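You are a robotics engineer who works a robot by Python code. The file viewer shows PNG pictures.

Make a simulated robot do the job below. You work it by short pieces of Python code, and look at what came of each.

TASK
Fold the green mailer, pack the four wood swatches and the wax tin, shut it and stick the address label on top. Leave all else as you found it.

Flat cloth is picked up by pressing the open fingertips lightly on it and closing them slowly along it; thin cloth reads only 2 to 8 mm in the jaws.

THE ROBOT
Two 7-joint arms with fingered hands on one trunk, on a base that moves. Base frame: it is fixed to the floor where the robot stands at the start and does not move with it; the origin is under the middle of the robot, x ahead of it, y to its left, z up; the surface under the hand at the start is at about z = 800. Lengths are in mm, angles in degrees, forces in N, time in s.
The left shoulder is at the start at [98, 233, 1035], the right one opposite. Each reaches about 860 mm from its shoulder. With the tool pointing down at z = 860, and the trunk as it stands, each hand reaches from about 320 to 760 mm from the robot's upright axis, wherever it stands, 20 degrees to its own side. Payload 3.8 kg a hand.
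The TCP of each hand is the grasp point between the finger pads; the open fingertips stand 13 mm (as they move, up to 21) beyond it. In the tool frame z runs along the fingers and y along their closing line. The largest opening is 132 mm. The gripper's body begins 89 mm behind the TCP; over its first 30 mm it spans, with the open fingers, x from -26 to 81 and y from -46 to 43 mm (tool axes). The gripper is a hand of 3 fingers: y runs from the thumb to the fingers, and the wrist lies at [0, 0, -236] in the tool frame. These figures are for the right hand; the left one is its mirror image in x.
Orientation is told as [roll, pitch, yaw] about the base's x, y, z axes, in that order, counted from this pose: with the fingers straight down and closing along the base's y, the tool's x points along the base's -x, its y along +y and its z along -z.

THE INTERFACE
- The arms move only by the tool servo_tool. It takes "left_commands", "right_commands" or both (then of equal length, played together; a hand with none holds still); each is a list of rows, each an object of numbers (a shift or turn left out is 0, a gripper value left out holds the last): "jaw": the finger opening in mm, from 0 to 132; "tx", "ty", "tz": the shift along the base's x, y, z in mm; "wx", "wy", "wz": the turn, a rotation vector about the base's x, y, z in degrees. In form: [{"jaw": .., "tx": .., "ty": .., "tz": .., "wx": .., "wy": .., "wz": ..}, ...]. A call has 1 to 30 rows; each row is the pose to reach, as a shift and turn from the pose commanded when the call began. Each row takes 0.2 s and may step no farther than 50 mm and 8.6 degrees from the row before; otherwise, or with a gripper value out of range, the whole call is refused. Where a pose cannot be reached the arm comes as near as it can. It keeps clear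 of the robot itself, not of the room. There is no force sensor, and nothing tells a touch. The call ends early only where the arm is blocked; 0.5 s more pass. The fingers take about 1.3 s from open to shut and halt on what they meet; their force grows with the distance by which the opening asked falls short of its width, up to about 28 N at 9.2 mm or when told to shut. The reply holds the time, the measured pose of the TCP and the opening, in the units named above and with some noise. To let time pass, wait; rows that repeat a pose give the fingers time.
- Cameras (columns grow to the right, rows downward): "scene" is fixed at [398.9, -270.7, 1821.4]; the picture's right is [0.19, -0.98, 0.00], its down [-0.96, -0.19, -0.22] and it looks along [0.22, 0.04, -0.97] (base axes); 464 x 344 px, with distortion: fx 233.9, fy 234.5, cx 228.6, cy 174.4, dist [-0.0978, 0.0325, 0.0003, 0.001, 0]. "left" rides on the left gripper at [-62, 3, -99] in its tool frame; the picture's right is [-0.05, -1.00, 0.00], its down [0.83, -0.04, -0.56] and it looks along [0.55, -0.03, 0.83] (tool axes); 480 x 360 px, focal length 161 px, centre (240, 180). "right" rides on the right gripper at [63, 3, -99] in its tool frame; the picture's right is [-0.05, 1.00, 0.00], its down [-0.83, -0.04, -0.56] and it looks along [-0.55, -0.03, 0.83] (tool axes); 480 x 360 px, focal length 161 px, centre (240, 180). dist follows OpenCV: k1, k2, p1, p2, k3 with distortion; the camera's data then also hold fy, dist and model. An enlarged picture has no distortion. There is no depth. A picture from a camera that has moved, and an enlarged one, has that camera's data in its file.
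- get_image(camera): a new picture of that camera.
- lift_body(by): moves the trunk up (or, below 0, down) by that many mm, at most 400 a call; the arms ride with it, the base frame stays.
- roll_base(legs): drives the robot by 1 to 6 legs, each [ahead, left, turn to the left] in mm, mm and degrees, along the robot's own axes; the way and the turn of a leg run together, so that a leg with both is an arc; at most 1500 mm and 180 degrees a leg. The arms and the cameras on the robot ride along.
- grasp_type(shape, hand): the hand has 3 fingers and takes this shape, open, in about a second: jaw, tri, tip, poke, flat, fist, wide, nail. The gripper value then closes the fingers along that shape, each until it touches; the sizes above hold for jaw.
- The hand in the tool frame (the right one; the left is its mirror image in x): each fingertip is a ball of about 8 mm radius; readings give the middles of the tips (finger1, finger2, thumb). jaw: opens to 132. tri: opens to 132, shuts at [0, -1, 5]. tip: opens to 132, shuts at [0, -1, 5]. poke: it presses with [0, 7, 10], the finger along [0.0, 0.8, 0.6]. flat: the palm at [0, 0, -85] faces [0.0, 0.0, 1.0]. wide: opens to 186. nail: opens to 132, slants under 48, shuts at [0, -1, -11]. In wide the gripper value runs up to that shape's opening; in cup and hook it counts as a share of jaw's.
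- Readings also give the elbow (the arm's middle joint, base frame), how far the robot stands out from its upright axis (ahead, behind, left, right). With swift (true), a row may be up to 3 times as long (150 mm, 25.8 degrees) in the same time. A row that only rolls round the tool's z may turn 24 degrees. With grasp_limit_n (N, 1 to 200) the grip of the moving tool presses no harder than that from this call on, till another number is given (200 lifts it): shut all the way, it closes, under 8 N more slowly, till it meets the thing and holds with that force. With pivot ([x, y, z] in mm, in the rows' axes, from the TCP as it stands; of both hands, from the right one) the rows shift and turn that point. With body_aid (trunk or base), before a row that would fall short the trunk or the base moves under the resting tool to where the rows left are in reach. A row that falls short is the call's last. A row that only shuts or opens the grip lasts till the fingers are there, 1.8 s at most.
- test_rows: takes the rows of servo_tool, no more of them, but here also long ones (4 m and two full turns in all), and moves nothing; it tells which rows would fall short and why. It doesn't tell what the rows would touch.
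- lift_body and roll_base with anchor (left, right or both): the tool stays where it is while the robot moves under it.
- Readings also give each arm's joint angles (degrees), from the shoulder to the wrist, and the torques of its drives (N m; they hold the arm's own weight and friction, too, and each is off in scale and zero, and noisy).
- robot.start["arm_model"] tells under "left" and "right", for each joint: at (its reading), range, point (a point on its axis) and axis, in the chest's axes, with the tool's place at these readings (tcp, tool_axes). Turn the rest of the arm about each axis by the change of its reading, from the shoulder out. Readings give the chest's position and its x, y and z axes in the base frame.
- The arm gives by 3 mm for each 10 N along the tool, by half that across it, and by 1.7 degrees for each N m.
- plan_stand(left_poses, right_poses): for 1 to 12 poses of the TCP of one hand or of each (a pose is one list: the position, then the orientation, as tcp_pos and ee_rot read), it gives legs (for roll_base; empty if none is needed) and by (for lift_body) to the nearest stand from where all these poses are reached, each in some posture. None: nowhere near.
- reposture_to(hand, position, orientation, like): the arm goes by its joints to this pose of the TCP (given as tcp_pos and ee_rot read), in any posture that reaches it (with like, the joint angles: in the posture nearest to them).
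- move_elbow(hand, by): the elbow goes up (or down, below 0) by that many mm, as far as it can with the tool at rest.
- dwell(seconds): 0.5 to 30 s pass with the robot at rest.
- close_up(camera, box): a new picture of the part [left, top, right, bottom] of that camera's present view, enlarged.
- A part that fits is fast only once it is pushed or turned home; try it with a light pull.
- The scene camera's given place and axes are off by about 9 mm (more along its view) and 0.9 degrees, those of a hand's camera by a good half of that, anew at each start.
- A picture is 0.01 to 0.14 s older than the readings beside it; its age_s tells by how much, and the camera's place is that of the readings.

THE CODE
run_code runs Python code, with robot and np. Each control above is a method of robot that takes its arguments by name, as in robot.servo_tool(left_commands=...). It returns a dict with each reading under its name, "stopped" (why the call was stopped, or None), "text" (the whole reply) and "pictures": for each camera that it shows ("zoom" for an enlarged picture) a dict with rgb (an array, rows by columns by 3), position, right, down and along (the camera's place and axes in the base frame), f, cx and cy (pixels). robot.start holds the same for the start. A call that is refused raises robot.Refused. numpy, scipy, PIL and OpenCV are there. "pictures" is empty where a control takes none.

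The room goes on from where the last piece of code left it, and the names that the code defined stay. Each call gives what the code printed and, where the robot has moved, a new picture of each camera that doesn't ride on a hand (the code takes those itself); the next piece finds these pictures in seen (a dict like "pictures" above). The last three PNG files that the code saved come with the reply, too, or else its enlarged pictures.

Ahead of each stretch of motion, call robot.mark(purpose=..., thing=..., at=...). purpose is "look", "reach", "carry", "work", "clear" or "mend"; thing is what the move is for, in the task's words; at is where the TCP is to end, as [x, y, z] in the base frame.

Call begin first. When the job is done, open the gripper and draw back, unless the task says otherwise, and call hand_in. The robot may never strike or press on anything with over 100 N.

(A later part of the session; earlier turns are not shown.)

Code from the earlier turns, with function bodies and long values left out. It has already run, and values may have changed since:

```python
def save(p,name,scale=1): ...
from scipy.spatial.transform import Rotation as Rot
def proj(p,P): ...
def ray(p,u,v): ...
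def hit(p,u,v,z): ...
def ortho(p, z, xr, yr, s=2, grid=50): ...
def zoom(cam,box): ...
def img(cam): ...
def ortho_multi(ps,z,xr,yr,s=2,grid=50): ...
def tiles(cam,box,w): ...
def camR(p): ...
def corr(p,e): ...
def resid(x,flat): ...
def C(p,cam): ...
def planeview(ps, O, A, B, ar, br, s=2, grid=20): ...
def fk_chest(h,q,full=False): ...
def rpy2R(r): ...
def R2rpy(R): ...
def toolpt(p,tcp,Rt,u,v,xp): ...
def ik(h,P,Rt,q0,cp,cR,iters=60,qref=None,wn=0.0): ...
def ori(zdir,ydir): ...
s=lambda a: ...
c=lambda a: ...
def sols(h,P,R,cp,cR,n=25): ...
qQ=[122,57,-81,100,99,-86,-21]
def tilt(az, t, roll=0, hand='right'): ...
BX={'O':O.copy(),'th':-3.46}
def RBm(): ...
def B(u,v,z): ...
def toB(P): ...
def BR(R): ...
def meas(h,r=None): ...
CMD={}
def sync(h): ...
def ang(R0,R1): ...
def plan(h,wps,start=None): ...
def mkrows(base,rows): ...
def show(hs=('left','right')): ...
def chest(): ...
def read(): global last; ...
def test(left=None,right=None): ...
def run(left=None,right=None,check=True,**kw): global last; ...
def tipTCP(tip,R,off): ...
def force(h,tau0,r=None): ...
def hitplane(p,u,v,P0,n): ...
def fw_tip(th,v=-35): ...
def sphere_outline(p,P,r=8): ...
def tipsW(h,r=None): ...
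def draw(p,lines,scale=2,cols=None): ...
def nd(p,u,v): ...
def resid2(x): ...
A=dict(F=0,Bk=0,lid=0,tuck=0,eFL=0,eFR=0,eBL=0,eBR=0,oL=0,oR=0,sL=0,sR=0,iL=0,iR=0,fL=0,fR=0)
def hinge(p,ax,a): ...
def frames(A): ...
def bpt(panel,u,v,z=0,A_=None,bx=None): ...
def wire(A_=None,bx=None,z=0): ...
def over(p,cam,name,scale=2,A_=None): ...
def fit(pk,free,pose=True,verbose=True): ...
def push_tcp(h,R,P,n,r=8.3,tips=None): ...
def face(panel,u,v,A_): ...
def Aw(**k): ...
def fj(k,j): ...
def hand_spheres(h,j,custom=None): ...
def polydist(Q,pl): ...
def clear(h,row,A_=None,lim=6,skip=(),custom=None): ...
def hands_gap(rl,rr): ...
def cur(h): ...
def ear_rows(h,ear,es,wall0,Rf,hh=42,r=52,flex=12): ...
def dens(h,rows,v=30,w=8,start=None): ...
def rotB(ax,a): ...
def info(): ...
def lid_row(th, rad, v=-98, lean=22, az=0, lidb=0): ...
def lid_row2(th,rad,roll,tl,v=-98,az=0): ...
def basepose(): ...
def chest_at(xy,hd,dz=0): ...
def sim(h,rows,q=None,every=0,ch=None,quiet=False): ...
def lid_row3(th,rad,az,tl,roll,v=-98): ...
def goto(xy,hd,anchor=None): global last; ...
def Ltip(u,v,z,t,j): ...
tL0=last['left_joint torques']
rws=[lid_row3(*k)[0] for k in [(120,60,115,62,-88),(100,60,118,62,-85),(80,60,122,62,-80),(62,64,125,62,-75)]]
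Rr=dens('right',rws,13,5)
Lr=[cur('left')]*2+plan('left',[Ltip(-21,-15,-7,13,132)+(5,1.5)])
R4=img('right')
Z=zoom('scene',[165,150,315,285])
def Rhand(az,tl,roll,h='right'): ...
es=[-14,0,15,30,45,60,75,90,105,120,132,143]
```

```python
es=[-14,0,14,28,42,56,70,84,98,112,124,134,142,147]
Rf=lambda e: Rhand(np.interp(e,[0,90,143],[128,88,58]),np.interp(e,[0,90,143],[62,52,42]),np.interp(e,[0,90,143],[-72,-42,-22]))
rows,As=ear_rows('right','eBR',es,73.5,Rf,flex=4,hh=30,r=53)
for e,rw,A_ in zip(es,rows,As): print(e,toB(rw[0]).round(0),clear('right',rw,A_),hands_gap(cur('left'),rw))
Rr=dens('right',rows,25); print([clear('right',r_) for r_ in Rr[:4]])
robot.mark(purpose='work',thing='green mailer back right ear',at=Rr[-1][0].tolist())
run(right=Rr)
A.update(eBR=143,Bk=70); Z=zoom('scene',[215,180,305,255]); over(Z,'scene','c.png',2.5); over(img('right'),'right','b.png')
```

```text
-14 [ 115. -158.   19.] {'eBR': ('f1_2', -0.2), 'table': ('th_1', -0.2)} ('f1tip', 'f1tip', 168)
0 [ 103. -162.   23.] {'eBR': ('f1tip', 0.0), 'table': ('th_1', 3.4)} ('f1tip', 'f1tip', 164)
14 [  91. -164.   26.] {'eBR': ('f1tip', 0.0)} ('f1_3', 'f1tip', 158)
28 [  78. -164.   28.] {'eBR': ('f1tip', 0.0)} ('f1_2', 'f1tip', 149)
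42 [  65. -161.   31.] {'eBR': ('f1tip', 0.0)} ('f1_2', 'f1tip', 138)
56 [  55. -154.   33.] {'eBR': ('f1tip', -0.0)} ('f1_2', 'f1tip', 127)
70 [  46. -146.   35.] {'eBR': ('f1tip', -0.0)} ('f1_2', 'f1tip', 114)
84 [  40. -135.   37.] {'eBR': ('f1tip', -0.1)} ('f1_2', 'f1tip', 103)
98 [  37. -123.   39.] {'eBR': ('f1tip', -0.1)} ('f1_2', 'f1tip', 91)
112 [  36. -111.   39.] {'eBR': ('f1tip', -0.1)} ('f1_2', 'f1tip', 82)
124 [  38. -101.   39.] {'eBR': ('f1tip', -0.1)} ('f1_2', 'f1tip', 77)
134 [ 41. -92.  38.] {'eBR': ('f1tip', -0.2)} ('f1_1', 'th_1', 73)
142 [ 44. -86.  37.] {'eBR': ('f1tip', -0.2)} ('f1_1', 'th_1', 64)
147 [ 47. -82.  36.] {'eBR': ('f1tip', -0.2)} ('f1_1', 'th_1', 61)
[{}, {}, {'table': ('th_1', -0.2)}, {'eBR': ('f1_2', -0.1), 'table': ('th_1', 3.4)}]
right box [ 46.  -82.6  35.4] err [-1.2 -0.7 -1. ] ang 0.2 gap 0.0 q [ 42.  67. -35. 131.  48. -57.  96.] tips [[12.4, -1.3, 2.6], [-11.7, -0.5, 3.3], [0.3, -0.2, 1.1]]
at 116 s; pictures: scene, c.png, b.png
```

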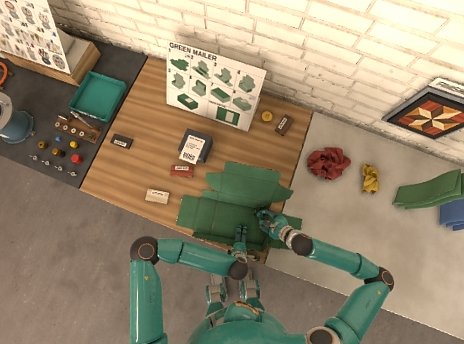

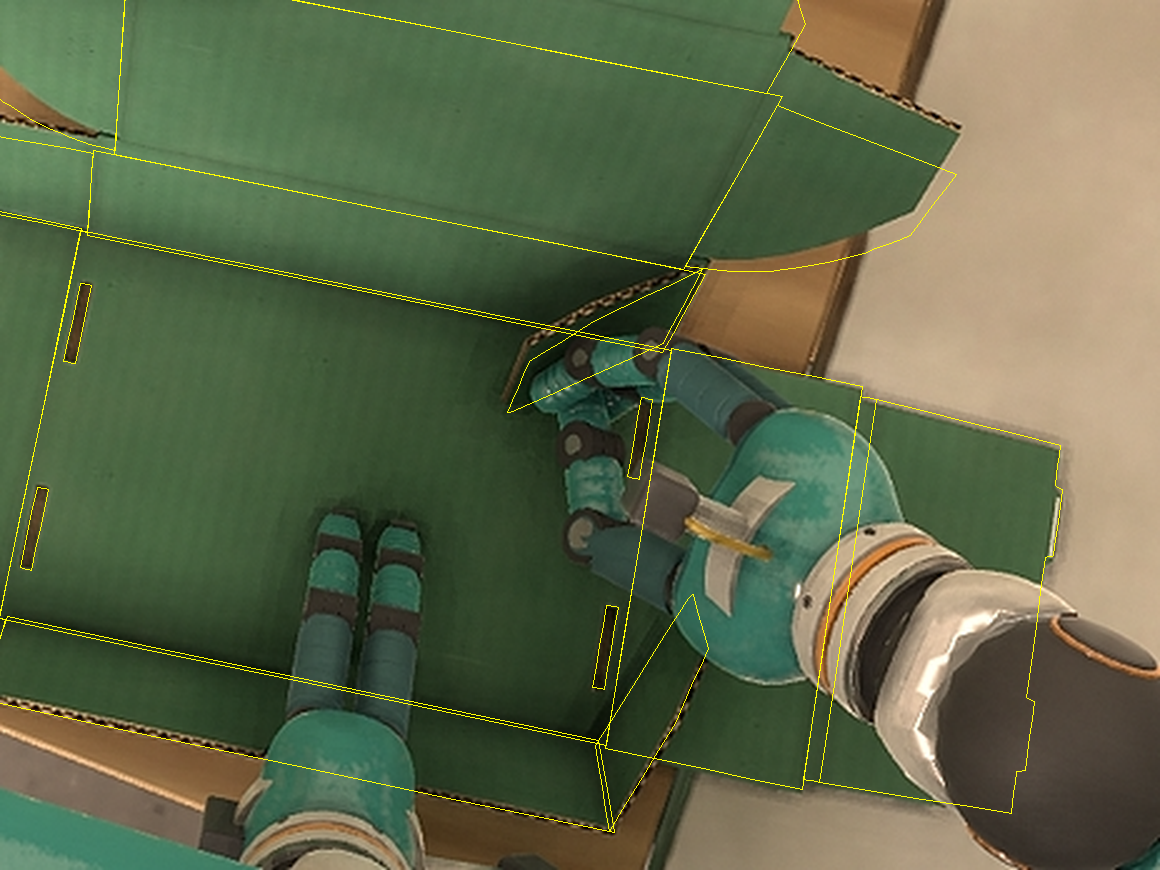

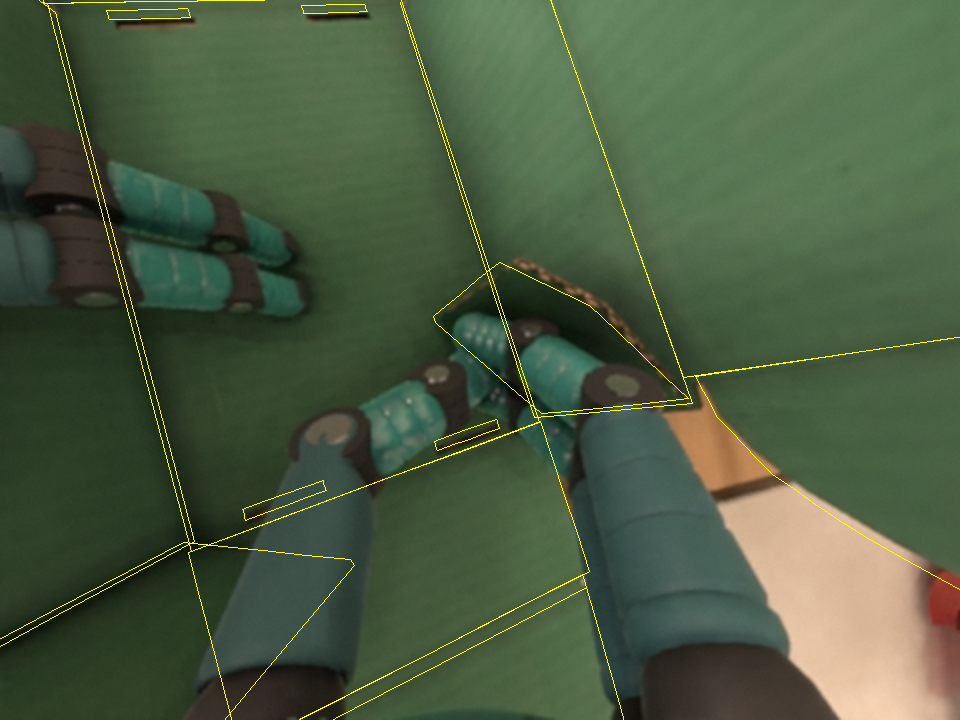

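```python
fit([(Z,'scene','fR',262,-168,961,129,2.5),(Z,'scene','Bk',146.5,-112.5,708,261,2.5),(Z,'scene','eBR',128.5,-182,526,341,2.5),(Z,'scene','eBR',80,-182,503,402,2.5)],['Bk','lid','eBR'],pose=False)
rows,As=ear_rows('right','eBR',[153,159,164],70,Rf,flex=4,hh=28,r=53)
run(right=dens('right',rows,25))
Z=zoom('scene',[215,180,305,255]); over(Z,'scene','c.png',2.5)
```

```text
shift [0. 0. 0.] {'Bk': np.float64(66.8), 'lid': np.float64(0.3), 'eBR': np.float64(147.3)} res [0.9 0.4 0.5 0.8]
right box [ 61.9 -66.3  35. ] err [-0.4 -0.1 -0.5] ang 0.2 gap 0.0 q [ 46.  64. -36. 128.  48. -58.  95.] tips [[12.4, -1.3, 2.6], [-11.7, -0.5, 3.3], [0.3, -0.2, 1.1]]
at 120 s; pictures: scene, c.png
```

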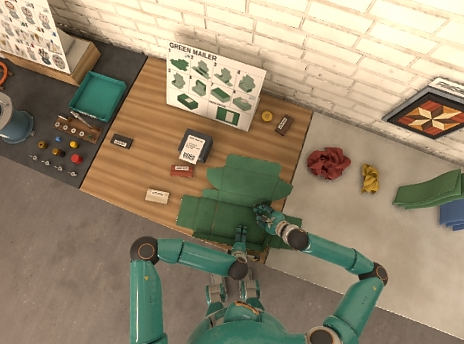

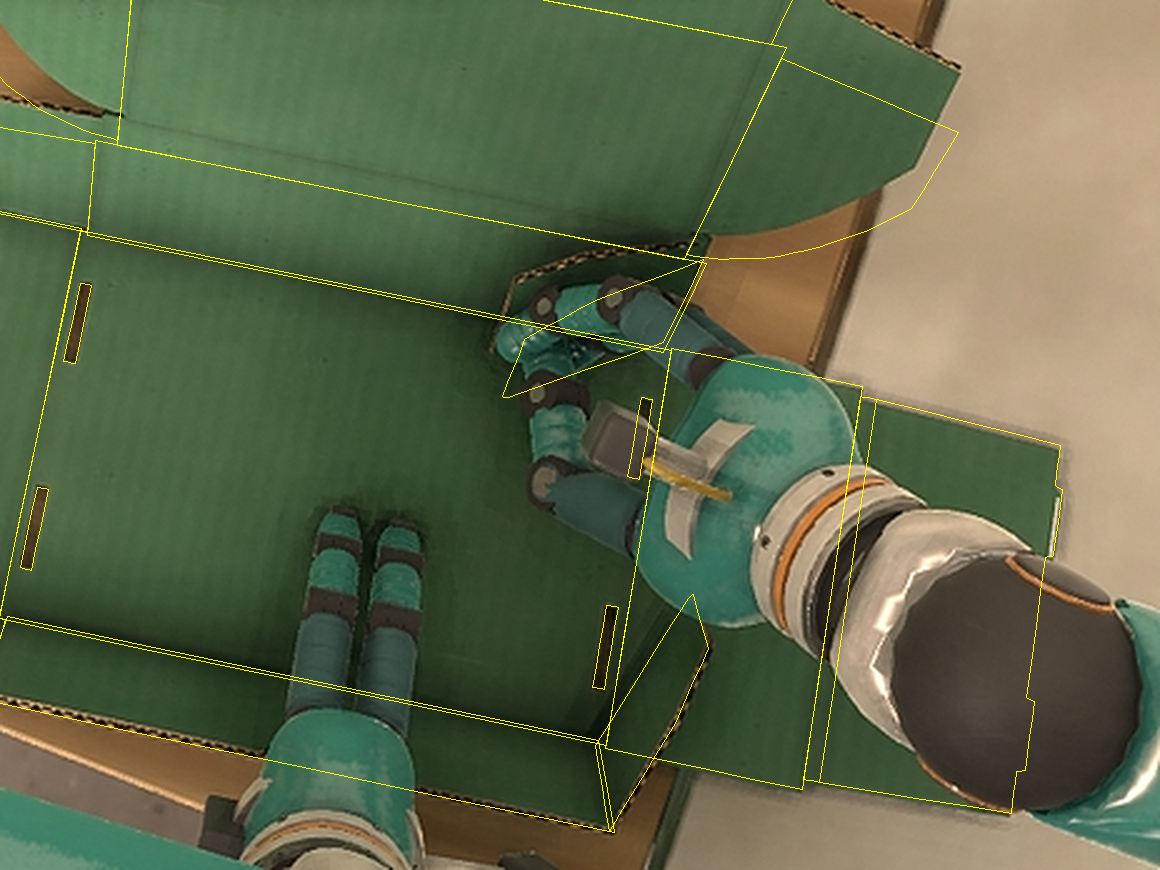

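```python
fit([(Z,'scene','fR',262,-168,961,68,2.5),(Z,'scene','Bk',146.5,-112.5,712,236,2.5),(Z,'scene','eBR',128.5,-182,514,279,2.5)],['Bk','lid','eBR'],pose=False)
rows,As=ear_rows('right','eBR',[150,132,112,95,80],64,lambda e:Rhand(np.interp(e,[80,150],[75,58]),np.interp(e,[80,150],[36,42]),-22),flex=0,hh=32,r=55)
for rw,A_ in zip(rows,As): print(toB(rw[0]).round(0),clear('right',rw,A_))
Rr=dens('right',rows,22); Rr+=plan('right',[(Rr[-1][0]+RBm()@np.array([-14,-10,55]),BR(Rhand(70,24,0)),0,20)],Rr[-1])
robot.mark(purpose='clear',thing='green mailer back right ear',at=Rr[-1][0].tolist())
run(right=Rr)
A.update(eBR=85); Z=zoom('scene',[165,145,315,270]); over(Z,'scene','c.png',2.5)
```

```text
shift [0. 0. 0.] {'Bk': np.float64(58.5), 'lid': np.float64(1.4), 'eBR': np.float64(161.1)} res [0.8 1.2 0.5]
[ 54. -77.  42.] {'eBR': ('f1tip', -0.2)}
[ 44. -93.  44.] {'eBR': ('f1tip', -0.1)}
[  39. -112.   47.] {'eBR': ('f1tip', 0.1)}
[  39. -129.   47.] {'eBR': ('f1tip', 0.2)}
[  42. -143.   46.] {'eBR': ('f1tip', 0.4)}
right box [  28.2 -153.1  101.4] err [-0.3 -0.2  0.3] ang 0.3 gap 0.0 q [ 55.  84. -32. 131.  84. -69.  99.] tips [[12.4, -1.3, 2.6], [-11.7, -0.5, 3.3], [0.3, -0.2, 1.1]]
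at 123 s; pictures: scene, c.png
```

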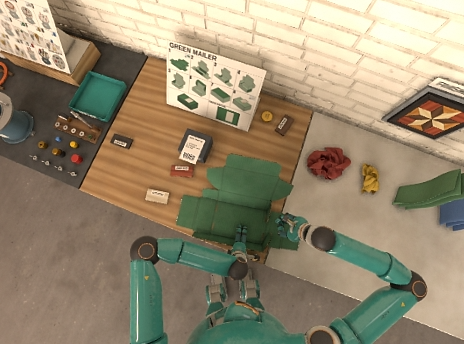

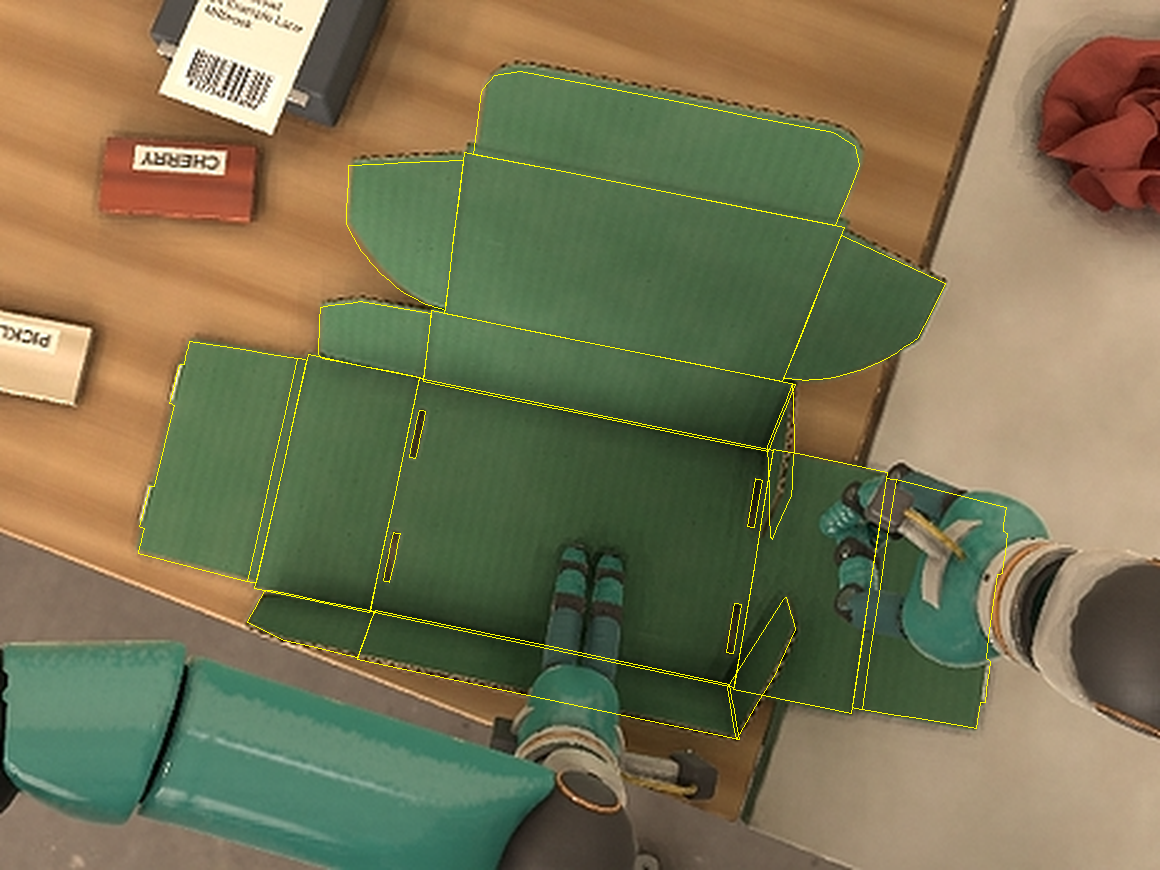

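```python
fit([(Z,'scene','fR',262,-168,946,281,2.5),(Z,'scene','Bk',146.5,-112.5,794,383,2.5),(Z,'scene','eBR',128.5,-182,781,495,2.5),(Z,'scene','F',-146.5,-112.5,738,738,2.5),(Z,'scene','eFR',-128.5,-182,796,630,2.5)],['Bk','lid','eBR','F','eFR'],pose=False)
es=[60,72,90,108,124,138,150,160]
for Rf in [lambda e: Rhand(np.interp(e,[60,160],[75,110]),np.interp(e,[60,160],[30,34]),np.interp(e,[60,160],[0,-60])),
           lambda e: Rhand(np.interp(e,[60,160],[75,115]),np.interp(e,[60,160],[30,34]),np.interp(e,[60,160],[-20,-90]))]:
    rows,As=ear_rows('right','eFR',es,69,Rf,flex=6,hh=30,r=53)
    for e,rw,A_ in zip(es,rows,As): print(e,toB(rw[0]).round(0),clear('right',rw,A_),hands_gap(cur('left'),rw))
    sim('right',dens('right',rows),every=4)
```

```text
shift [0. 0. 0.] {'Bk': np.float64(59.0), 'lid': np.float64(0.4), 'eBR': np.float64(91.0), 'F': np.float64(70.2), 'eFR': np.float64(71.9)} res [0.4 0.9 0.  1.4 1.1]
60 [ -47. -159.   36.] {'eFR': ('f1tip', 0.1)} ('cam', 'th_1', 64)
72 [ -40. -150.   39.] {'eFR': ('f1tip', 0.1)} ('cam', 'th_1', 65)
90 [ -33. -134.   42.] {'eFR': ('f1tip', 0.1)} ('cam', 'th_1', 65)
108 [ -30. -115.   44.] {'eFR': ('f1tip', 0.2)} ('f1_1', 'f1tip', 60)
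124 [-33. -99.  44.] {'eFR': ('f1tip', 0.2)} ('f1_1', 'f1_3', 45)
138 [-38. -86.  42.] {'eFR': ('f1tip', 0.3)} ('f1_1', 'f1_3', 32)
150 [-45. -76.  40.] {'eFR': ('f1tip', 0.4)} ('f1_1', 'f1_2', 20)
160 [-51. -69.  37.] {'eFR': ('f1tip', 0.4)} ('f1_1', 'f1_2', 12)
0 [ 51.  86. -32. 134.  82. -64.  99.] 0.0 10
4 [ 37.  87. -33. 141.  71. -52.  93.] 0.0 3
8 [ 43.  83. -35. 136.  79. -54.  66.] 0.0 8
12 [ 49.  77. -38. 131.  84. -58.  40.] 0.0 13
16 [ 54.  72. -42. 128.  88. -61.  13.] 0.0 16
right n 20 worst err, margin [0.  1.3] end q [ 56.  69. -44. 126.  89. -62.  -1.]
60 [ -43. -159.   37.] {'eFR': ('f1_3', -3.8)} ('cam', 'th_1', 77)
72 [ -36. -149.   40.] {'eFR': ('f1_2', -3.1)} ('cam', 'f1tip', 78)
90 [ -28. -132.   43.] {'eFR': ('f1_2', -1.8)} ('cam', 'f1tip', 72)
108 [ -27. -112.   46.] {'eFR': ('f1tip', -0.2)} ('f1_1', 'f1_3', 59)
124 [-30. -95.  46.] {'eFR': ('f1tip', -0.1)} ('f1_1', 'f1_2', 43)
138 [-37. -81.  45.] {'eFR': ('f1tip', -0.1)} ('f1_1', 'f1_2', 29)
150 [-44. -70.  43.] {'eFR': ('f1tip', -0.0)} ('f1_1', 'f2_3', 18)
160 [-52. -63.  40.] {'eFR': ('f1tip', -0.0)} ('f1_1', 'f2_2', 7)
0 [ 51.  86. -33. 134.  82. -64.  94.] 0.0 10
4 [ 38.  88. -35. 141.  72. -51.  72.] 0.0 3
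8 [ 45.  83. -37. 135.  81. -54.  40.] 0.0 9
12 [ 51.  78. -40. 130.  86. -58.  13.] 0.0 14
16 [ 56.  72. -43. 126.  90. -62. -14.] 0.0 18
20 [ 58.  68. -45. 124.  92. -64. -37.] 0.0 20
right n 21 worst err, margin [0.  1.9] end q [ 58.  68. -45. 124.  92. -64. -37.]
at 123 s; pictures: none, as the robot has not moved
```

```python
Rf=lambda e: Rhand(np.interp(e,[60,160],[80,108]),np.interp(e,[60,160],[27,36]),np.interp(e,[60,160],[-5,-55]))
rows,As=ear_rows('right','eFR',[58,72,90,108,124,138,148,156,162],70,Rf,flex=6,hh=30,r=53)
Rr=plan('right',[(B(-25,-165,70),BR(Rf(58)),0,30)]); Rr+=dens('right',rows,25,start=Rr[-1])
print([clear('right',r_) for r_ in Rr[:5]],hands_gap(cur('left'),Rr[-1]))
robot.mark(purpose='work',thing='green mailer front right ear',at=Rr[-1][0].tolist())
run(right=Rr)
A.update(eFR=158,F=63); Z=zoom('scene',[215,195,305,270]); over(Z,'scene','c.png',2.5)
```

```text
[{}, {}, {}, {}, {}] ('f1_1', 'f1_2', 13)
right box [-53.5 -68.7  35. ] err [-0.9  0.  -0.2] ang 0.1 gap 0.0 q [ 53.  70. -43. 127.  89. -59.   4.] tips [[12.4, -1.3, 2.6], [-11.7, -0.5, 3.3], [0.3, -0.2, 1.1]]
at 129 s; pictures: scene, c.png
```

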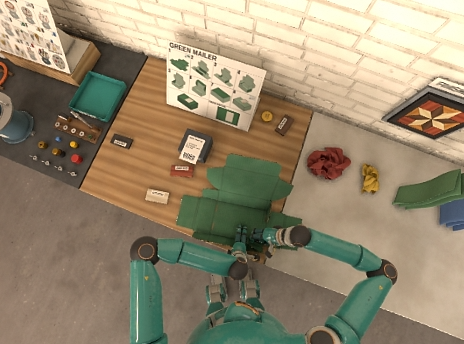

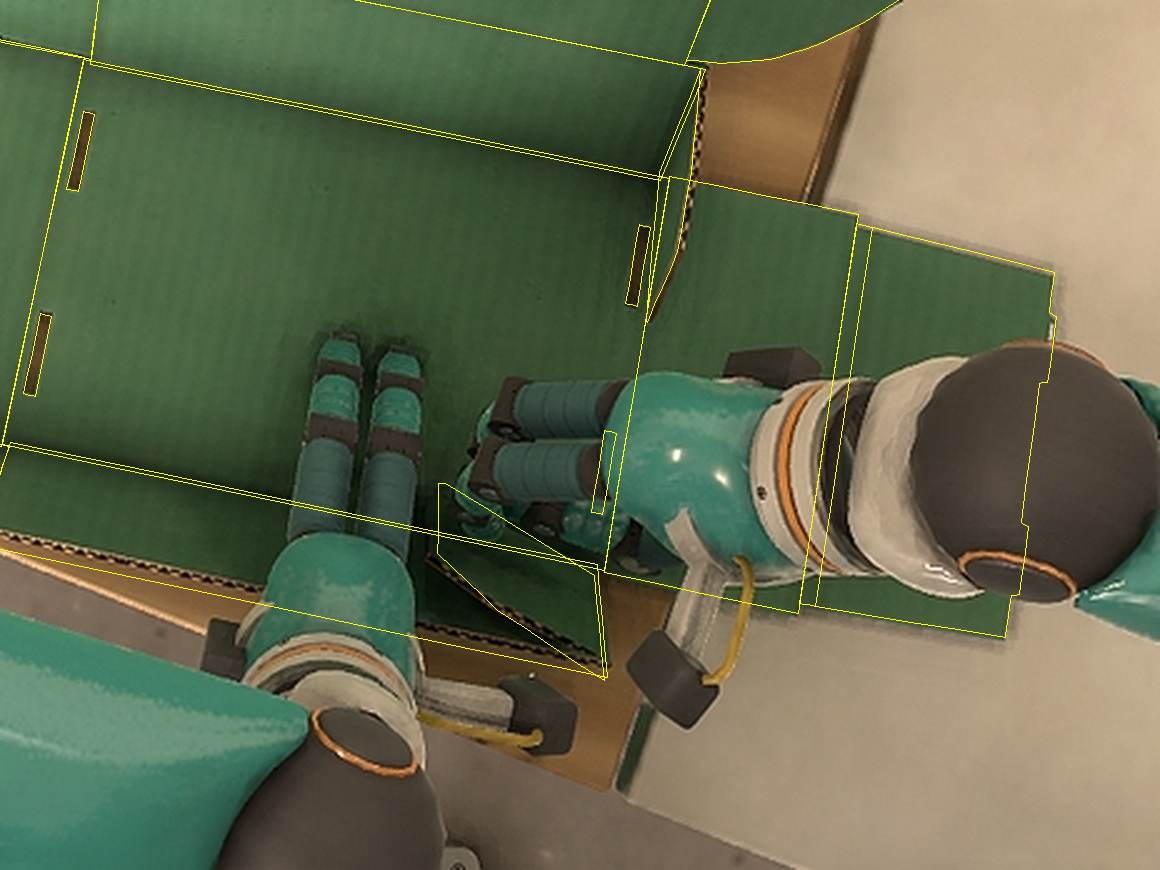

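```python
rows,As=ear_rows('right','eFR',[150,132,112,95,82],67,Rf,flex=0,hh=32,r=55)
Rr=dens('right',rows,22); Rr+=plan('right',[(B(-25,-140,115),BR(Rhand(90,20,0)),0,25)],Rr[-1])
robot.mark(purpose='clear',thing='green mailer front right ear',at=Rr[-1][0].tolist())
run(right=Rr)
A.update(eFR=90,F=66); Z=zoom('scene',[215,195,305,270]); over(Z,'scene','c.png',2.5)
MM=np.diag([1.,-1,1]); MX=np.diag([-1.,1,1])
def Lhand(az,tl,roll): return MM@Rhand(az,tl,roll)@MX   # mirror image of the right hand's pose
RfFL=lambda e: Lhand(np.interp(e,[0,60,160],[45,78,108]),np.interp(e,[0,60,160],[45,34,36]),np.interp(e,[0,60,160],[50,0,-55]))
RfBL=lambda e: Lhand(np.interp(e,[0,90,143],[122,88,58]),np.interp(e,[0,90,143],[60,50,42]),np.interp(e,[0,90,143],[-62,-42,-22]))
esF=[-14,0,14,28,42,56,70,84,98,112,124,136,146,155,161]
Rhold=(B(0,-35,13),BR(tilt(0,0,0)),50)
rFL,AsF=ear_rows('left','eFL',esF,66,RfFL,flex=5,hh=32,r=53)
rBL,AsB=ear_rows('left','eBL',esF,60,RfBL,flex=4,hh=36,r=53)
for e,rw,A_ in zip(esF,rFL,AsF): print(e,toB(rw[0]).round(0),clear('left',rw,A_),hands_gap(rw,Rhold))
for e,rw,A_ in zip(esF,rBL,AsB): A_['eFL']=90; print(e,toB(rw[0]).round(0),clear('left',rw,A_),hands_gap(rw,Rhold))
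strad=[(B(0,100,45),BR(Lhand(90,78,0)),150)]
Rside=[(B(0,-200,70),BR(tilt(90,40,0)),132),(B(0,-112,30),BR(tilt(0,0,0)),0),(B(0,-112,130),BR(tilt(0,0,0)),0)]
for (uu,vv,hd) in [(-470,0,0),(-470,60,-10),(-455,100,-17),(-490,60,-12),(-480,30,-12)]:
    ch=chest_at(B(uu,vv,0),BX['th']+hd); print(uu,vv,hd)
    sim('left',rFL,qQ,ch=ch); sim('left',rBL,[66,48,-32,49,120,-100,-85],ch=ch); sim('left',strad,[55,60,-35,90,130,-60,0],ch=ch); sim('right',[Rhold]+Rside,qQ,ch=ch)
```

```text
right box [ -24.8 -142.   114.8] err [ 0.2 -2.  -0.2] ang 0.2 gap 0.0 q [ 61.  82. -34. 134.  93. -76.  84.] tips [[12.4, -1.3, 2.6], [-11.7, -0.5, 3.3], [0.3, -0.2, 1.1]]
-14 [-119.  160.   15.] {'eFL': ('f1_3', -0.5), 'table': ('f2tip', 2.1)} ('f1tip', 'f1_1', 161)
0 [-108.  164.   20.] {'eFL': ('f1tip', 0.5)} ('f1tip', 'f1_1', 157)
14 [-94. 169.  25.] {'eFL': ('f1tip', 0.4)} ('f1tip', 'f1_1', 151)
28 [-80. 170.  30.] {'eFL': ('f1tip', 0.2)} ('f1tip', 'f1_1', 143)
42 [-66. 167.  34.] {'eFL': ('f1tip', 0.1)} ('f1tip', 'f1_1', 133)
56 [-53. 161.  38.] {'eFL': ('f1tip', 0.1)} ('f1tip', 'f1_1', 122)
70 [-44. 151.  41.] {'eFL': ('f1tip', 0.1)} ('f1tip', 'f1_1', 109)
84 [-38. 139.  44.] {'eFL': ('f1tip', 0.1)} ('f1tip', 'f1_1', 96)
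98 [-34. 125.  46.] {'eFL': ('f1tip', 0.1)} ('f1_3', 'f1_1', 82)
112 [-34. 111.  47.] {'eFL': ('f1tip', 0.2)} ('f1_2', 'f1_1', 67)
124 [-36.  99.  46.] {'eFL': ('f1tip', 0.3)} ('f1_2', 'f1_1', 55)
136 [-41.  88.  45.] {'eFL': ('f1tip', 0.4)} ('f1_2', 'f1_1', 46)
146 [-46.  80.  42.] {'eFL': ('f1tip', 0.4)} ('f1_2', 'f1_1', 42)
155 [-51.  73.  40.] {'eFL': ('f1tip', 0.5)} ('f2_2', 'f1_1', 35)
161 [-55.  69.  38.] {'eFL': ('f1tip', 0.5)} ('f2_2', 'f1_1', 32)
-14 [123. 160.  15.] {'eBL': ('f1_2', -3.3), 'table': ('th_1', -0.2)} ('f1tip', 'f2_1', 161)
0 [112. 164.  21.] {'eBL': ('f1_2', -3.3)} ('f1tip', 'f2_1', 158)
14 [100. 167.  28.] {'eBL': ('f1_2', -2.1)} ('f1tip', 'f2_1', 152)
28 [ 88. 166.  34.] {'eBL': ('f1_2', -0.8)} ('f1tip', 'f2_1', 143)
42 [ 77. 162.  39.] {'eBL': ('f1tip', -0.0)} ('f1tip', 'f2_1', 134)
56 [ 67. 155.  44.] {'eBL': ('f1tip', -0.1)} ('f1tip', 'f2_1', 123)
70 [ 59. 146.  48.] {'eBL': ('f1tip', -0.1)} ('f1tip', 'f2_1', 110)
84 [ 54. 135.  51.] {'eBL': ('f1tip', -0.1)} ('f1tip', 'f2_1', 98)
98 [ 52. 123.  53.] {'eBL': ('f1tip', -0.1)} ('f1tip', 'f2_1', 85)
112 [ 51. 111.  53.] {'eBL': ('f1tip', -0.1)} ('f1tip', 'f2_1', 73)
124 [ 52. 100.  52.] {'eBL': ('f1tip', -0.0)} ('f1tip', 'f2_1', 64)
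136 [56. 90. 50.] {'eBL': ('f1tip', -0.1)} ('f1tip', 'f2_1', 58)
146 [60. 81. 48.] {'eBL': ('f1tip', -0.1)} ('f1tip', 'f2_1', 56)
155 [67. 72. 47.] {'eBL': ('f1tip', -0.2)} ('th_1', 'f2_1', 49)
161 [71. 66. 46.] {'eBL': ('f2tip', -0.2)} ('th_1', 'f2_1', 43)
-470 0 0
left n 15 worst err, margin [79.2  0. ] end q [  60.   52.  -39.  109.  -87.   78. -172.]
left n 15 worst err, margin [97.9  8.7] end q [ 66.  57. -51. 109.  67. -51.  72.]
left n 1 worst err, margin [ 0.  37.7] end q [ 39.  48. -24.  91. 126. -63.   7.]
right n 4 worst err, margin [ 0.  31.7] end q [111.  58. -82. 106.  99. -83. -19.]
-470 60 -10
left n 15 worst err, margin [107.   0.] end q [  70.   66.  -58.  117.  -83.   57. -172.]
left n 15 worst err, margin [1018.1    0. ] end q [ 84.  70. -78. 117.  56. -37. 102.]
left n 1 worst err, margin [ 0.  38.5] end q [ 29.  52. -20. 102. 125. -51.   9.]
right n 4 worst err, margin [ 0.  32.2] end q [113.  53. -84.  99. 100. -83. -31.]
-455 100 -17
left n 15 worst err, margin [146.5   0. ] end q [  93.   74.  -91.  125.  -82.   34. -172.]
left n 15 worst err, margin [ 0.  17.7] end q [ 49.  56. -33. 123.  49. -65.  90.]
left n 1 worst err, margin [ 0.  33.6] end q [ 21.  55. -18. 110. 124. -41.  11.]
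right n 4 worst err, margin [ 0.  32.4] end q [114.  49. -84.  96. 101. -83. -37.]
-490 60 -12
left n 15 worst err, margin [98.7  0. ] end q [  64.   65.  -50.  115.  -84.   62. -172.]
left n 15 worst err, margin [1067.7    0. ] end q [ 170.  -23.  -31.    2.   82.  -81. -172.]
left n 1 worst err, margin [ 0.  37.6] end q [ 29.  52. -18.  99. 126. -52.   9.]
right n 4 worst err, margin [ 0.  31.3] end q [113.  47. -83.  91. 100. -84. -35.]
-480 30 -12
left n 15 worst err, margin [354.2   0. ] end q [  55.   67.  -41.  118.  -84.   65. -172.]
left n 15 worst err, margin [7.8 6.5] end q [ 50.  62. -34. 117.  61. -57.  78.]
left n 1 worst err, margin [ 0.  35.2] end q [ 24.  54. -14. 100. 129. -55.   6.]
right n 4 worst err, margin [ 0.  31.1] end q [114.  44. -83.  92. 100. -84. -31.]
at 134 s; pictures: scene, c.png
```

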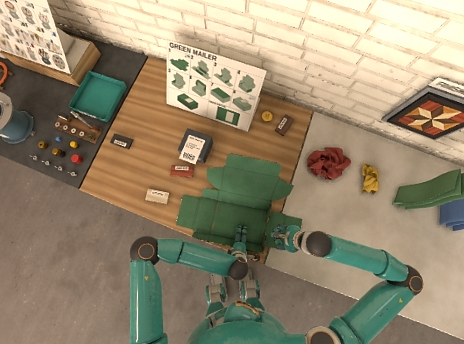

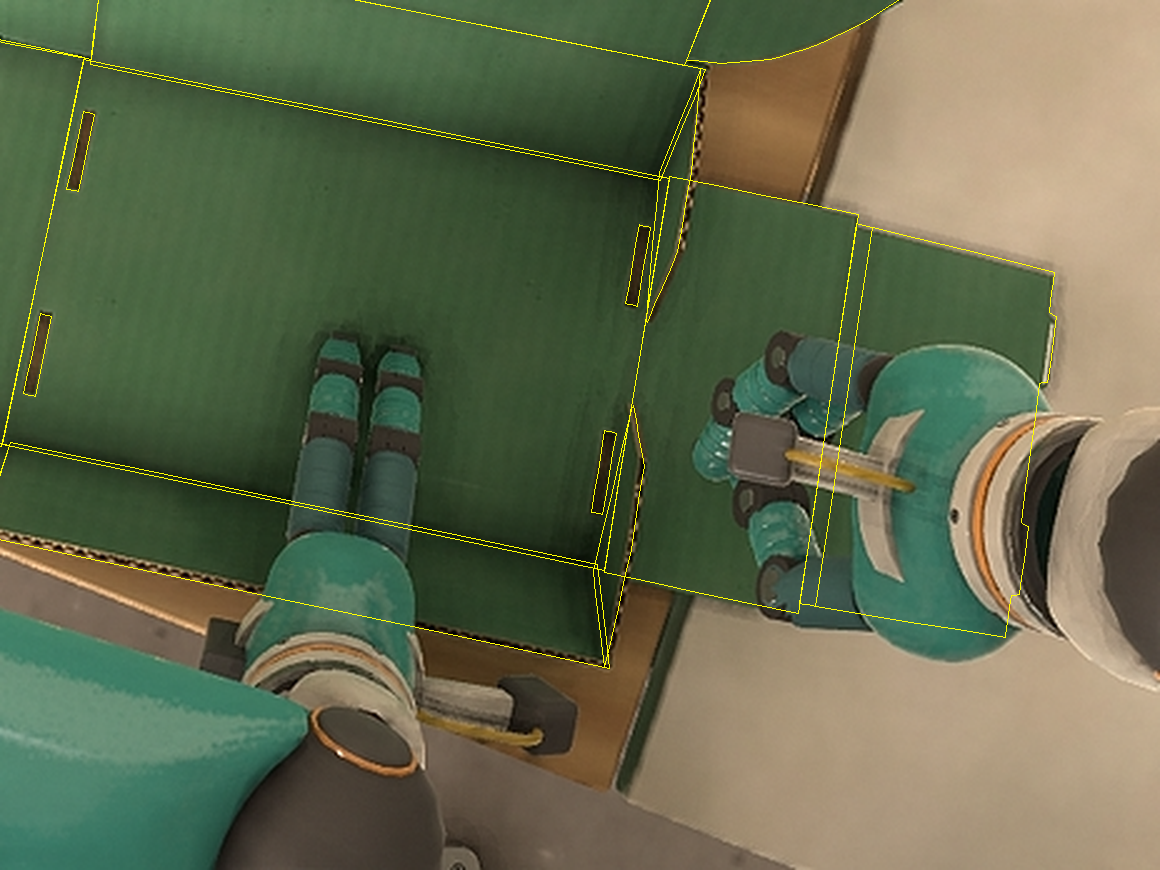

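```python
def touch(h,row,A_,panel,n,gap=0.0):
    P,R,j=row
    for _ in range(6):
        d=clear(h,(P,R,j),A_,lim=1e3)[panel][1]
        if abs(d-gap)<0.15: break
        P=P+n*(d-gap)
    return (P,R,j)
def ear_rows2(h,ear,es,wall0,Rf,**k):
    rows,As=ear_rows(h,ear,es,wall0,Rf,**k); g=1 if ear[2]=='L' else -1; su=-1 if ear[1]=='F' else 1
    return [touch(h,rw,A_,ear,face(ear,su*110,g*160,A_)[1]) for rw,A_ in zip(rows,As)],As
RfFL=lambda e: Lhand(np.interp(e,[0,60,160],[75,85,108]),np.interp(e,[0,60,160],[22,24,34]),np.interp(e,[0,60,160],[50,10,-50]))
RfBL=lambda e: Lhand(np.interp(e,[0,90,143],[116,88,58]),np.interp(e,[0,90,143],[58,48,42]),np.interp(e,[0,90,143],[-58,-40,-22]))
rFL,AsF=ear_rows2('left','eFL',esF,66,RfFL,flex=6,hh=36,r=50)
rBL,AsB=ear_rows2('left','eBL',esF,60,RfBL,flex=4,hh=38,r=52)
for e,rw,A_ in list(zip(esF,rFL,AsF))[::2]: print(e,toB(rw[0]).round(0),clear('left',rw,A_),hands_gap(rw,Rhold))
for e,rw,A_ in list(zip(esF,rBL,AsB))[::2]: A_['eFL']=90; print(e,toB(rw[0]).round(0),clear('left',rw,A_),hands_gap(rw,Rhold))
for (uu,vv,hd) in [(-470,0,0),(-460,30,-6),(-470,50,-12),(-470,70,-15)]:
    ch=chest_at(B(uu,vv,0),BX['th']+hd); print(uu,vv,hd)
    sim('left',rFL,[70,80,-40,130,85,-65,50],ch=ch,every=5); sim('left',rBL,[66,48,-32,49,120,-100,-85],ch=ch,every=5); sim('right',[Rhold]+Rside,qQ,ch=ch)
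```

```text
-14 [-138.  159.   14.] {'eFL': ('f1_2', -0.1), 'table': ('f2tip', 3.2)} ('cam', 'f1_1', 160)
14 [-103.  173.   29.] {'eFL': ('f1_2', -0.1)} ('f1tip', 'f1_1', 154)
42 [-71. 169.  38.] {'eFL': ('f1_2', -0.0)} ('f1tip', 'f1_1', 135)
70 [-48. 151.  46.] {'eFL': ('f1_3', 0.1)} ('f1tip', 'f1_1', 109)
98 [-40. 126.  50.] {'eFL': ('f1tip', -0.0)} ('f1_2', 'f1_1', 82)
124 [-42. 102.  49.] {'eFL': ('f1tip', -0.0)} ('f1_2', 'f1_1', 57)
146 [-51.  83.  45.] {'eFL': ('f1tip', -0.0)} ('f1_2', 'f1_1', 45)
161 [-59.  73.  41.] {'eFL': ('f1tip', -0.0)} ('f2_2', 'f1_1', 37)
-14 [126. 160.  15.] {'eBL': ('f1_2', -0.0), 'table': ('th_1', 2.9)} ('f1tip', 'f2_1', 162)
14 [102. 168.  28.] {'eBL': ('f1_2', 0.0)} ('f1tip', 'f2_1', 152)
42 [ 78. 162.  40.] {'eBL': ('f1tip', 0.0)} ('f1tip', 'f2_1', 133)
70 [ 61. 146.  49.] {'eBL': ('f1tip', -0.0)} ('f1tip', 'f2_1', 111)
98 [ 53. 124.  54.] {'eBL': ('f1tip', -0.1)} ('f1tip', 'f2_1', 86)
124 [ 54. 101.  53.] {'eBL': ('f1tip', -0.0)} ('f1tip', 'f2_1', 66)
146 [62. 82. 49.] {'eBL': ('f1tip', -0.1)} ('th_2', 'f2_1', 57)
161 [72. 67. 48.] {'eBL': ('f2tip', -0.0)} ('th_1', 'f2_1', 45)
-470 0 0
0 [ 40.  66. -31. 140.  69. -79. 135.] 0.0 4
5 [ 55.  68. -37. 123.  84. -76.  79.] 0.0 21
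10 [ 65.  60. -44. 113.  93. -74.  21.] 0.0 31
left n 15 worst err, margin [0.  3.6] end q [ 66.  57. -48. 111.  96. -72.  -8.]
0 [  81.   37.  -42.   19.  116. -101.  -86.] 46.9 14
5 [ 62.  53. -35.  75. 114. -79. -35.] 0.0 36
10 [ 59.  61. -41. 108.  84. -53.  41.] 0.0 36
left n 15 worst err, margin [49.7 12.1] end q [ 63.  55. -45. 109.  67. -55.  70.]
right n 4 worst err, margin [ 0.  31.7] end q [111.  58. -82. 106.  99. -83. -19.]
-460 30 -6
0 [ 31.  60. -24. 144.  63. -86. 141.] 16.3 0
5 [ 46.  68. -29. 130.  80. -77.  87.] 0.0 14
10 [ 58.  63. -39. 120.  89. -73.  29.] 0.0 24
left n 15 worst err, margin [16.3  0. ] end q [ 60.  60. -44. 118.  92. -71.  -0.]
0 [  76.   39.  -37.   28.  113. -101.  -78.] 0.0 14
5 [ 52.  58. -29.  87. 113. -74. -28.] 0.0 41
10 [ 52.  64. -36. 115.  77. -52.  50.] 0.0 29
left n 15 worst err, margin [ 0.  13.9] end q [ 57.  57. -40. 116.  60. -58.  78.]
right n 4 worst err, margin [ 0.  32.3] end q [112.  55. -83. 104. 100. -83. -24.]
-470 50 -12
0 [ 25.  59. -18. 144.  60. -89. 144.] 30.7 0
5 [ 39.  70. -22. 133.  79. -77.  90.] 0.0 11
10 [ 52.  66. -34. 123.  87. -73.  32.] 0.0 21
left n 15 worst err, margin [30.7  0. ] end q [ 55.  63. -39. 121.  90. -70.   3.]
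0 [ 68.  46. -33.  41. 116. -97. -72.] 0.0 18
5 [ 46.  63. -24.  90. 113. -70. -27.] 0.0 45
10 [ 46.  68. -32. 118.  75. -50.  55.] 0.0 26
left n 15 worst err, margin [ 0.  17.9] end q [ 52.  60. -36. 118.  58. -59.  82.]
right n 4 worst err, margin [ 0.  31.7] end q [113.  48. -83.  96. 100. -83. -31.]
-470 70 -15
0 [ 23.  54. -17. 144.  57. -93. 146.] 40.5 0
5 [ 37.  69. -20. 135.  76. -79.  94.] 0.0 9
10 [ 50.  66. -32. 125.  85. -72.  36.] 0.0 19
left n 15 worst err, margin [40.5  0. ] end q [ 54.  63. -38. 122.  88. -69.   7.]
0 [ 64.  50. -31.  48. 117. -94. -68.] 0.0 21
5 [ 42.  64. -21.  94. 113. -67. -24.] 0.0 48
10 [ 44.  69. -30. 120.  71. -50.  60.] 0.0 24
left n 15 worst err, margin [ 0.  21.1] end q [ 50.  59. -34. 120.  55. -60.  85.]
right n 4 worst err, margin [ 0.  31.8] end q [114.  47. -84.  93. 100. -83. -35.]
at 134 s; pictures: none, as the robot has not moved
```

```python
RfFL=lambda e: Lhand(np.interp(e,[0,60,160],[92,92,108]),np.interp(e,[0,60,160],[28,26,34]),np.interp(e,[0,60,160],[45,10,-50]))
RfBL=lambda e: Lhand(np.interp(e,[0,90,143],[111,86,58]),np.interp(e,[0,90,143],[56,47,42]),np.interp(e,[0,90,143],[-55,-38,-22]))
rFL,AsF=ear_rows2('left','eFL',esF,66,RfFL,flex=6,hh=38,r=50)
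rBL,AsB=ear_rows2('left','eBL',esF,60,RfBL,flex=4,hh=40,r=52)
for e,rw,A_ in list(zip(esF,rFL,AsF))[:7]: print(e,toB(rw[0]).round(0),clear('left',rw,A_),hands_gap(rw,Rhold))
for e,rw,A_ in list(zip(esF,rBL,AsB))[:7]: A_['eFL']=90; print(e,toB(rw[0]).round(0),clear('left',rw,A_),hands_gap(rw,Rhold))
for (uu,vv,hd) in [(-465,0,-2),(-465,10,-4),(-460,20,-4)]:
    ch=chest_at(B(uu,vv,0),BX['th']+hd); print(uu,vv,hd)
    sim('left',rFL,[70,80,-40,130,85,-65,50],ch=ch,every=8); sim('left',rBL,[66,48,-32,49,120,-100,-85],ch=ch,every=8)
print(R2rpy(rFL[0][1]),R2rpy(CMD['left'][1]))
```

```text
-14 [-150.  158.    8.] {'eFL': ('f1_1', -0.4), 'table': ('f2tip', -3.5)} ('cam', 'f1_1', 157)
0 [-126.  171.   19.] {'eFL': ('f1_2', -0.0)} ('cam', 'f1_1', 162)
14 [-107.  177.   27.] {'eFL': ('f1_2', -0.0)} ('f1tip', 'f1_1', 159)
28 [-89. 177.  33.] {'eFL': ('f1_2', -0.1)} ('f1tip', 'f1_1', 149)
42 [-72. 173.  39.] {'eFL': ('f1_2', -0.0)} ('f1tip', 'f1_1', 138)
56 [-58. 164.  43.] {'eFL': ('f1_2', -0.1)} ('f1tip', 'f1_1', 124)
70 [-48. 152.  47.] {'eFL': ('f1_2', 0.0)} ('f1tip', 'f1_1', 110)
-14 [126. 162.  17.] {'eBL': ('f1_2', -0.0), 'table': ('f2tip', 5.3)} ('f1tip', 'f2_1', 162)
0 [115. 167.  23.] {'eBL': ('f1_2', -0.0)} ('f1tip', 'f2_1', 158)
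14 [102. 169.  30.] {'eBL': ('f1_2', 0.0)} ('f1tip', 'f2_1', 152)
28 [ 89. 167.  37.] {'eBL': ('f1tip', -0.0)} ('f1tip', 'f2_1', 143)
42 [ 78. 163.  42.] {'eBL': ('f1tip', 0.1)} ('f1tip', 'f2_1', 134)
56 [ 68. 156.  47.] {'eBL': ('f1tip', 0.1)} ('f1tip', 'f2_1', 123)
70 [ 61. 147.  51.] {'eBL': ('f1tip', 0.0)} ('f1tip', 'f2_1', 111)
-465 0 -2
0 [ 43.  81. -43. 139.  81. -58. 109.] 0.0 5
8 [ 62.  68. -44. 117.  95. -70.  37.] 0.0 27
left n 15 worst err, margin [0.  5.1] end q [ 65.  61. -48. 115.  97. -70.  -7.]
0 [  81.   35.  -38.   20.  110. -101.  -77.] 0.0 14
8 [ 53.  61. -32. 101.  99. -61.   9.] 0.0 43
left n 15 worst err, margin [ 0.  13.9] end q [ 59.  56. -41. 112.  65. -57.  71.]
-465 10 -4
0 [ 41.  81. -41. 141.  79. -57. 112.] 0.0 3
8 [ 61.  69. -43. 119.  94. -70.  39.] 0.0 25
left n 15 worst err, margin [0.  3.4] end q [ 63.  62. -47. 116.  96. -69.  -4.]
0 [ 76.  40. -37.  32. 113. -98. -71.] 0.0 17
8 [ 51.  63. -32. 103.  99. -59.  11.] 0.0 41
left n 15 worst err, margin [ 0.  17.2] end q [ 58.  57. -41. 113.  64. -57.  74.]
-460 20 -4
0 [ 41.  78. -40. 142.  76. -60. 115.] 0.0 2
8 [ 61.  68. -43. 120.  93. -70.  42.] 0.0 24
left n 15 worst err, margin [0.  2.4] end q [ 64.  61. -48. 117.  94. -69.  -2.]
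0 [ 74.  41. -37.  38. 114. -96. -68.] 0.0 19
8 [ 52.  63. -32. 105.  97. -58.  13.] 0.0 39
left n 15 worst err, margin [ 0.  19.1] end q [ 58.  56. -41. 114.  62. -58.  76.]
[-20.60502294 -19.38817913 -43.17077334] [ 12.99808728   0.22494021 -90.11297958]
at 134 s; pictures: none, as the robot has not moved
```

```python
A.update(eFR=90,F=66)
p0=toB(CMD['left'][0])
Lr=plan('left',[(B(p0[0]+2,p0[1],15),None,132,18),(B(-95,0,100),BR(tilt(0,8,-90)),100,30),(B(-110,190,150),BR(tilt(-60,10,-90)),0,40)])
Rr=[cur('right')]*4+plan('right',[(B(-10,-60,130),BR(tilt(90,6,-30)),40,30),(B(0,-35,85),BR(tilt(0,0,0)),50,25)])
print([clear('left',r_,lim=3) for r_ in Lr],[clear('right',r_,lim=3) for r_ in Rr]); print([hands_gap(Lr[min(i,len(Lr)-1)],r_)[2] for i,r_ in enumerate(Rr)])
robot.mark(purpose='reach',thing='green mailer front left ear',at=B(-145,165,24).tolist())
if run(left=Lr,right=Rr):
    goto(B(-465,10,0),BX['th']-3.5,'both'); show()
```

```text
[{'base': ('f1tip', 1.8), 'table': ('thtip', -27.9)}, {'table': ('thtip', -11.0)}, {}, {}, {}, {}, {}, {}, {}, {}] [{}, {}, {}, {}, {}, {}, {}, {}, {}, {}, {}, {}, {}, {}, {}, {}]
[75, 67, 64, 70, 60, 67, 83, 107, 134, 165, 157, 150, 151, 153, 156, 153]
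left box [-112.9  190.2  152.5] err [-2.9  0.2  2.5] ang 0.2 gap 3.1 q [ 105.   77.  -73.  127.  -78.   76. -124.] tips [[-12.4, 5.8, 5.9], [12.4, 5.9, 5.1], [0.7, -15.0, 3.9]]
right box [  1.4 -34.7  86.3] err [1.4 0.3 1.3] ang 0.4 gap 49.7 q [ 87.  49. -57. 112.  83. -99.   7.] tips [[12.1, 33.2, 4.5], [-12.4, 32.8, 5.4], [-0.1, -34.1, 3.8]]
['time: 143.1', 'trunk travel left (down, up): [-426.0, 55.0]', 'robot x, y, heading: [-54.9, -306.0, -3.8]', 'stands out: [512.0, 280.0, 580.0, 364.0]', 'chest position: [-32.5, -307.2, 1130.8]', 'chest axes: [[0.9389, -0.0615, -0.3387], [0.0652, 0.9979, -0.0002], [0.338, -0.0219, 0.9409]]']
left box [-112.6  189.5  153.5] err [0. 0. 0.] ang 0.0 gap 0.0 q [103.  91. -71. 143. -80.  74. -99.] tips [[-12.1, -0.1, 2.9], [11.7, -0.7, 3.4], [0.1, -1.8, 0.8]]
right box [  0.5 -36.6  86.5] err [0. 0. 0.] ang 0.0 gap 49.7 q [ 94.  36. -61.  97.  81. -99. -15.] tips [[12.1, 33.2, 4.5], [-12.4, 32.8, 5.4], [-0.1, -34.1, 3.8]]
at 143 s; pictures: scene
```

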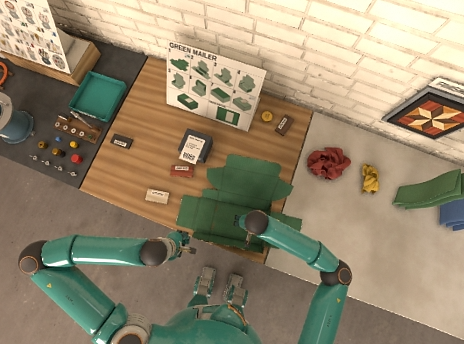

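```python
cp2,cR2=chest()
for pt in [(-100,215,130),(-120,215,110),(-80,230,130)]:
    print(pt,[np.round(a,0) for a in ik('left',B(*pt),rFL[0][1],[50,80,-43,139,81,-58,109],cp2,cR2,wn=0.05)])
Pt=B(-100,215,130); Rt_=rFL[0][1]
q,e,m,el=ik('left',Pt,Rt_,[50,80,-43,139,81,-58,109],cp2,cR2,wn=0.05)
if e<1:
    last=robot.reposture_to(hand='left',position=Pt.tolist(),orientation=R2rpy(Rt_).tolist(),like=q.tolist())
    print(last['stopped']); CMD['left']=(Pt,Rt_); show()
Z=zoom('scene',[165,145,315,270]); over(Z,'scene','c.png',2.5)
```

```text
(-100, 215, 130) [array([ 48.,  99., -27., 133., 114., -61.,  93.]), np.float64(0.0), np.float64(11.0), array([ 121.,  234., 1174.])]
(-120, 215, 110) [array([ 42., 102., -27., 137., 112., -56.,  93.]), np.float64(0.0), np.float64(7.0), array([ 110.,  236., 1182.])]
(-80, 230, 130) [array([ 48.,  98., -27., 128., 116., -64.,  89.]), np.float64(0.0), np.float64(16.0), array([ 124.,  234., 1169.])]
None
left box [-100.7  214.4  129.5] err [-0.7 -0.6 -0.5] ang 0.3 gap 0.0 q [ 49.  99. -29. 133. 114. -61.  94.] tips [[-12.1, -0.1, 2.9], [11.7, -0.7, 3.4], [0.1, -1.8, 0.8]]
right box [  0.4 -36.7  86.5] err [-0.1 -0.1  0. ] ang 0.0 gap 49.7 q [ 94.  36. -61.  97.  81. -99. -15.] tips [[12.1, 33.2, 4.5], [-12.4, 32.8, 5.4], [-0.1, -34.1, 3.8]]
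at 148 s; pictures: scene, c.png
```

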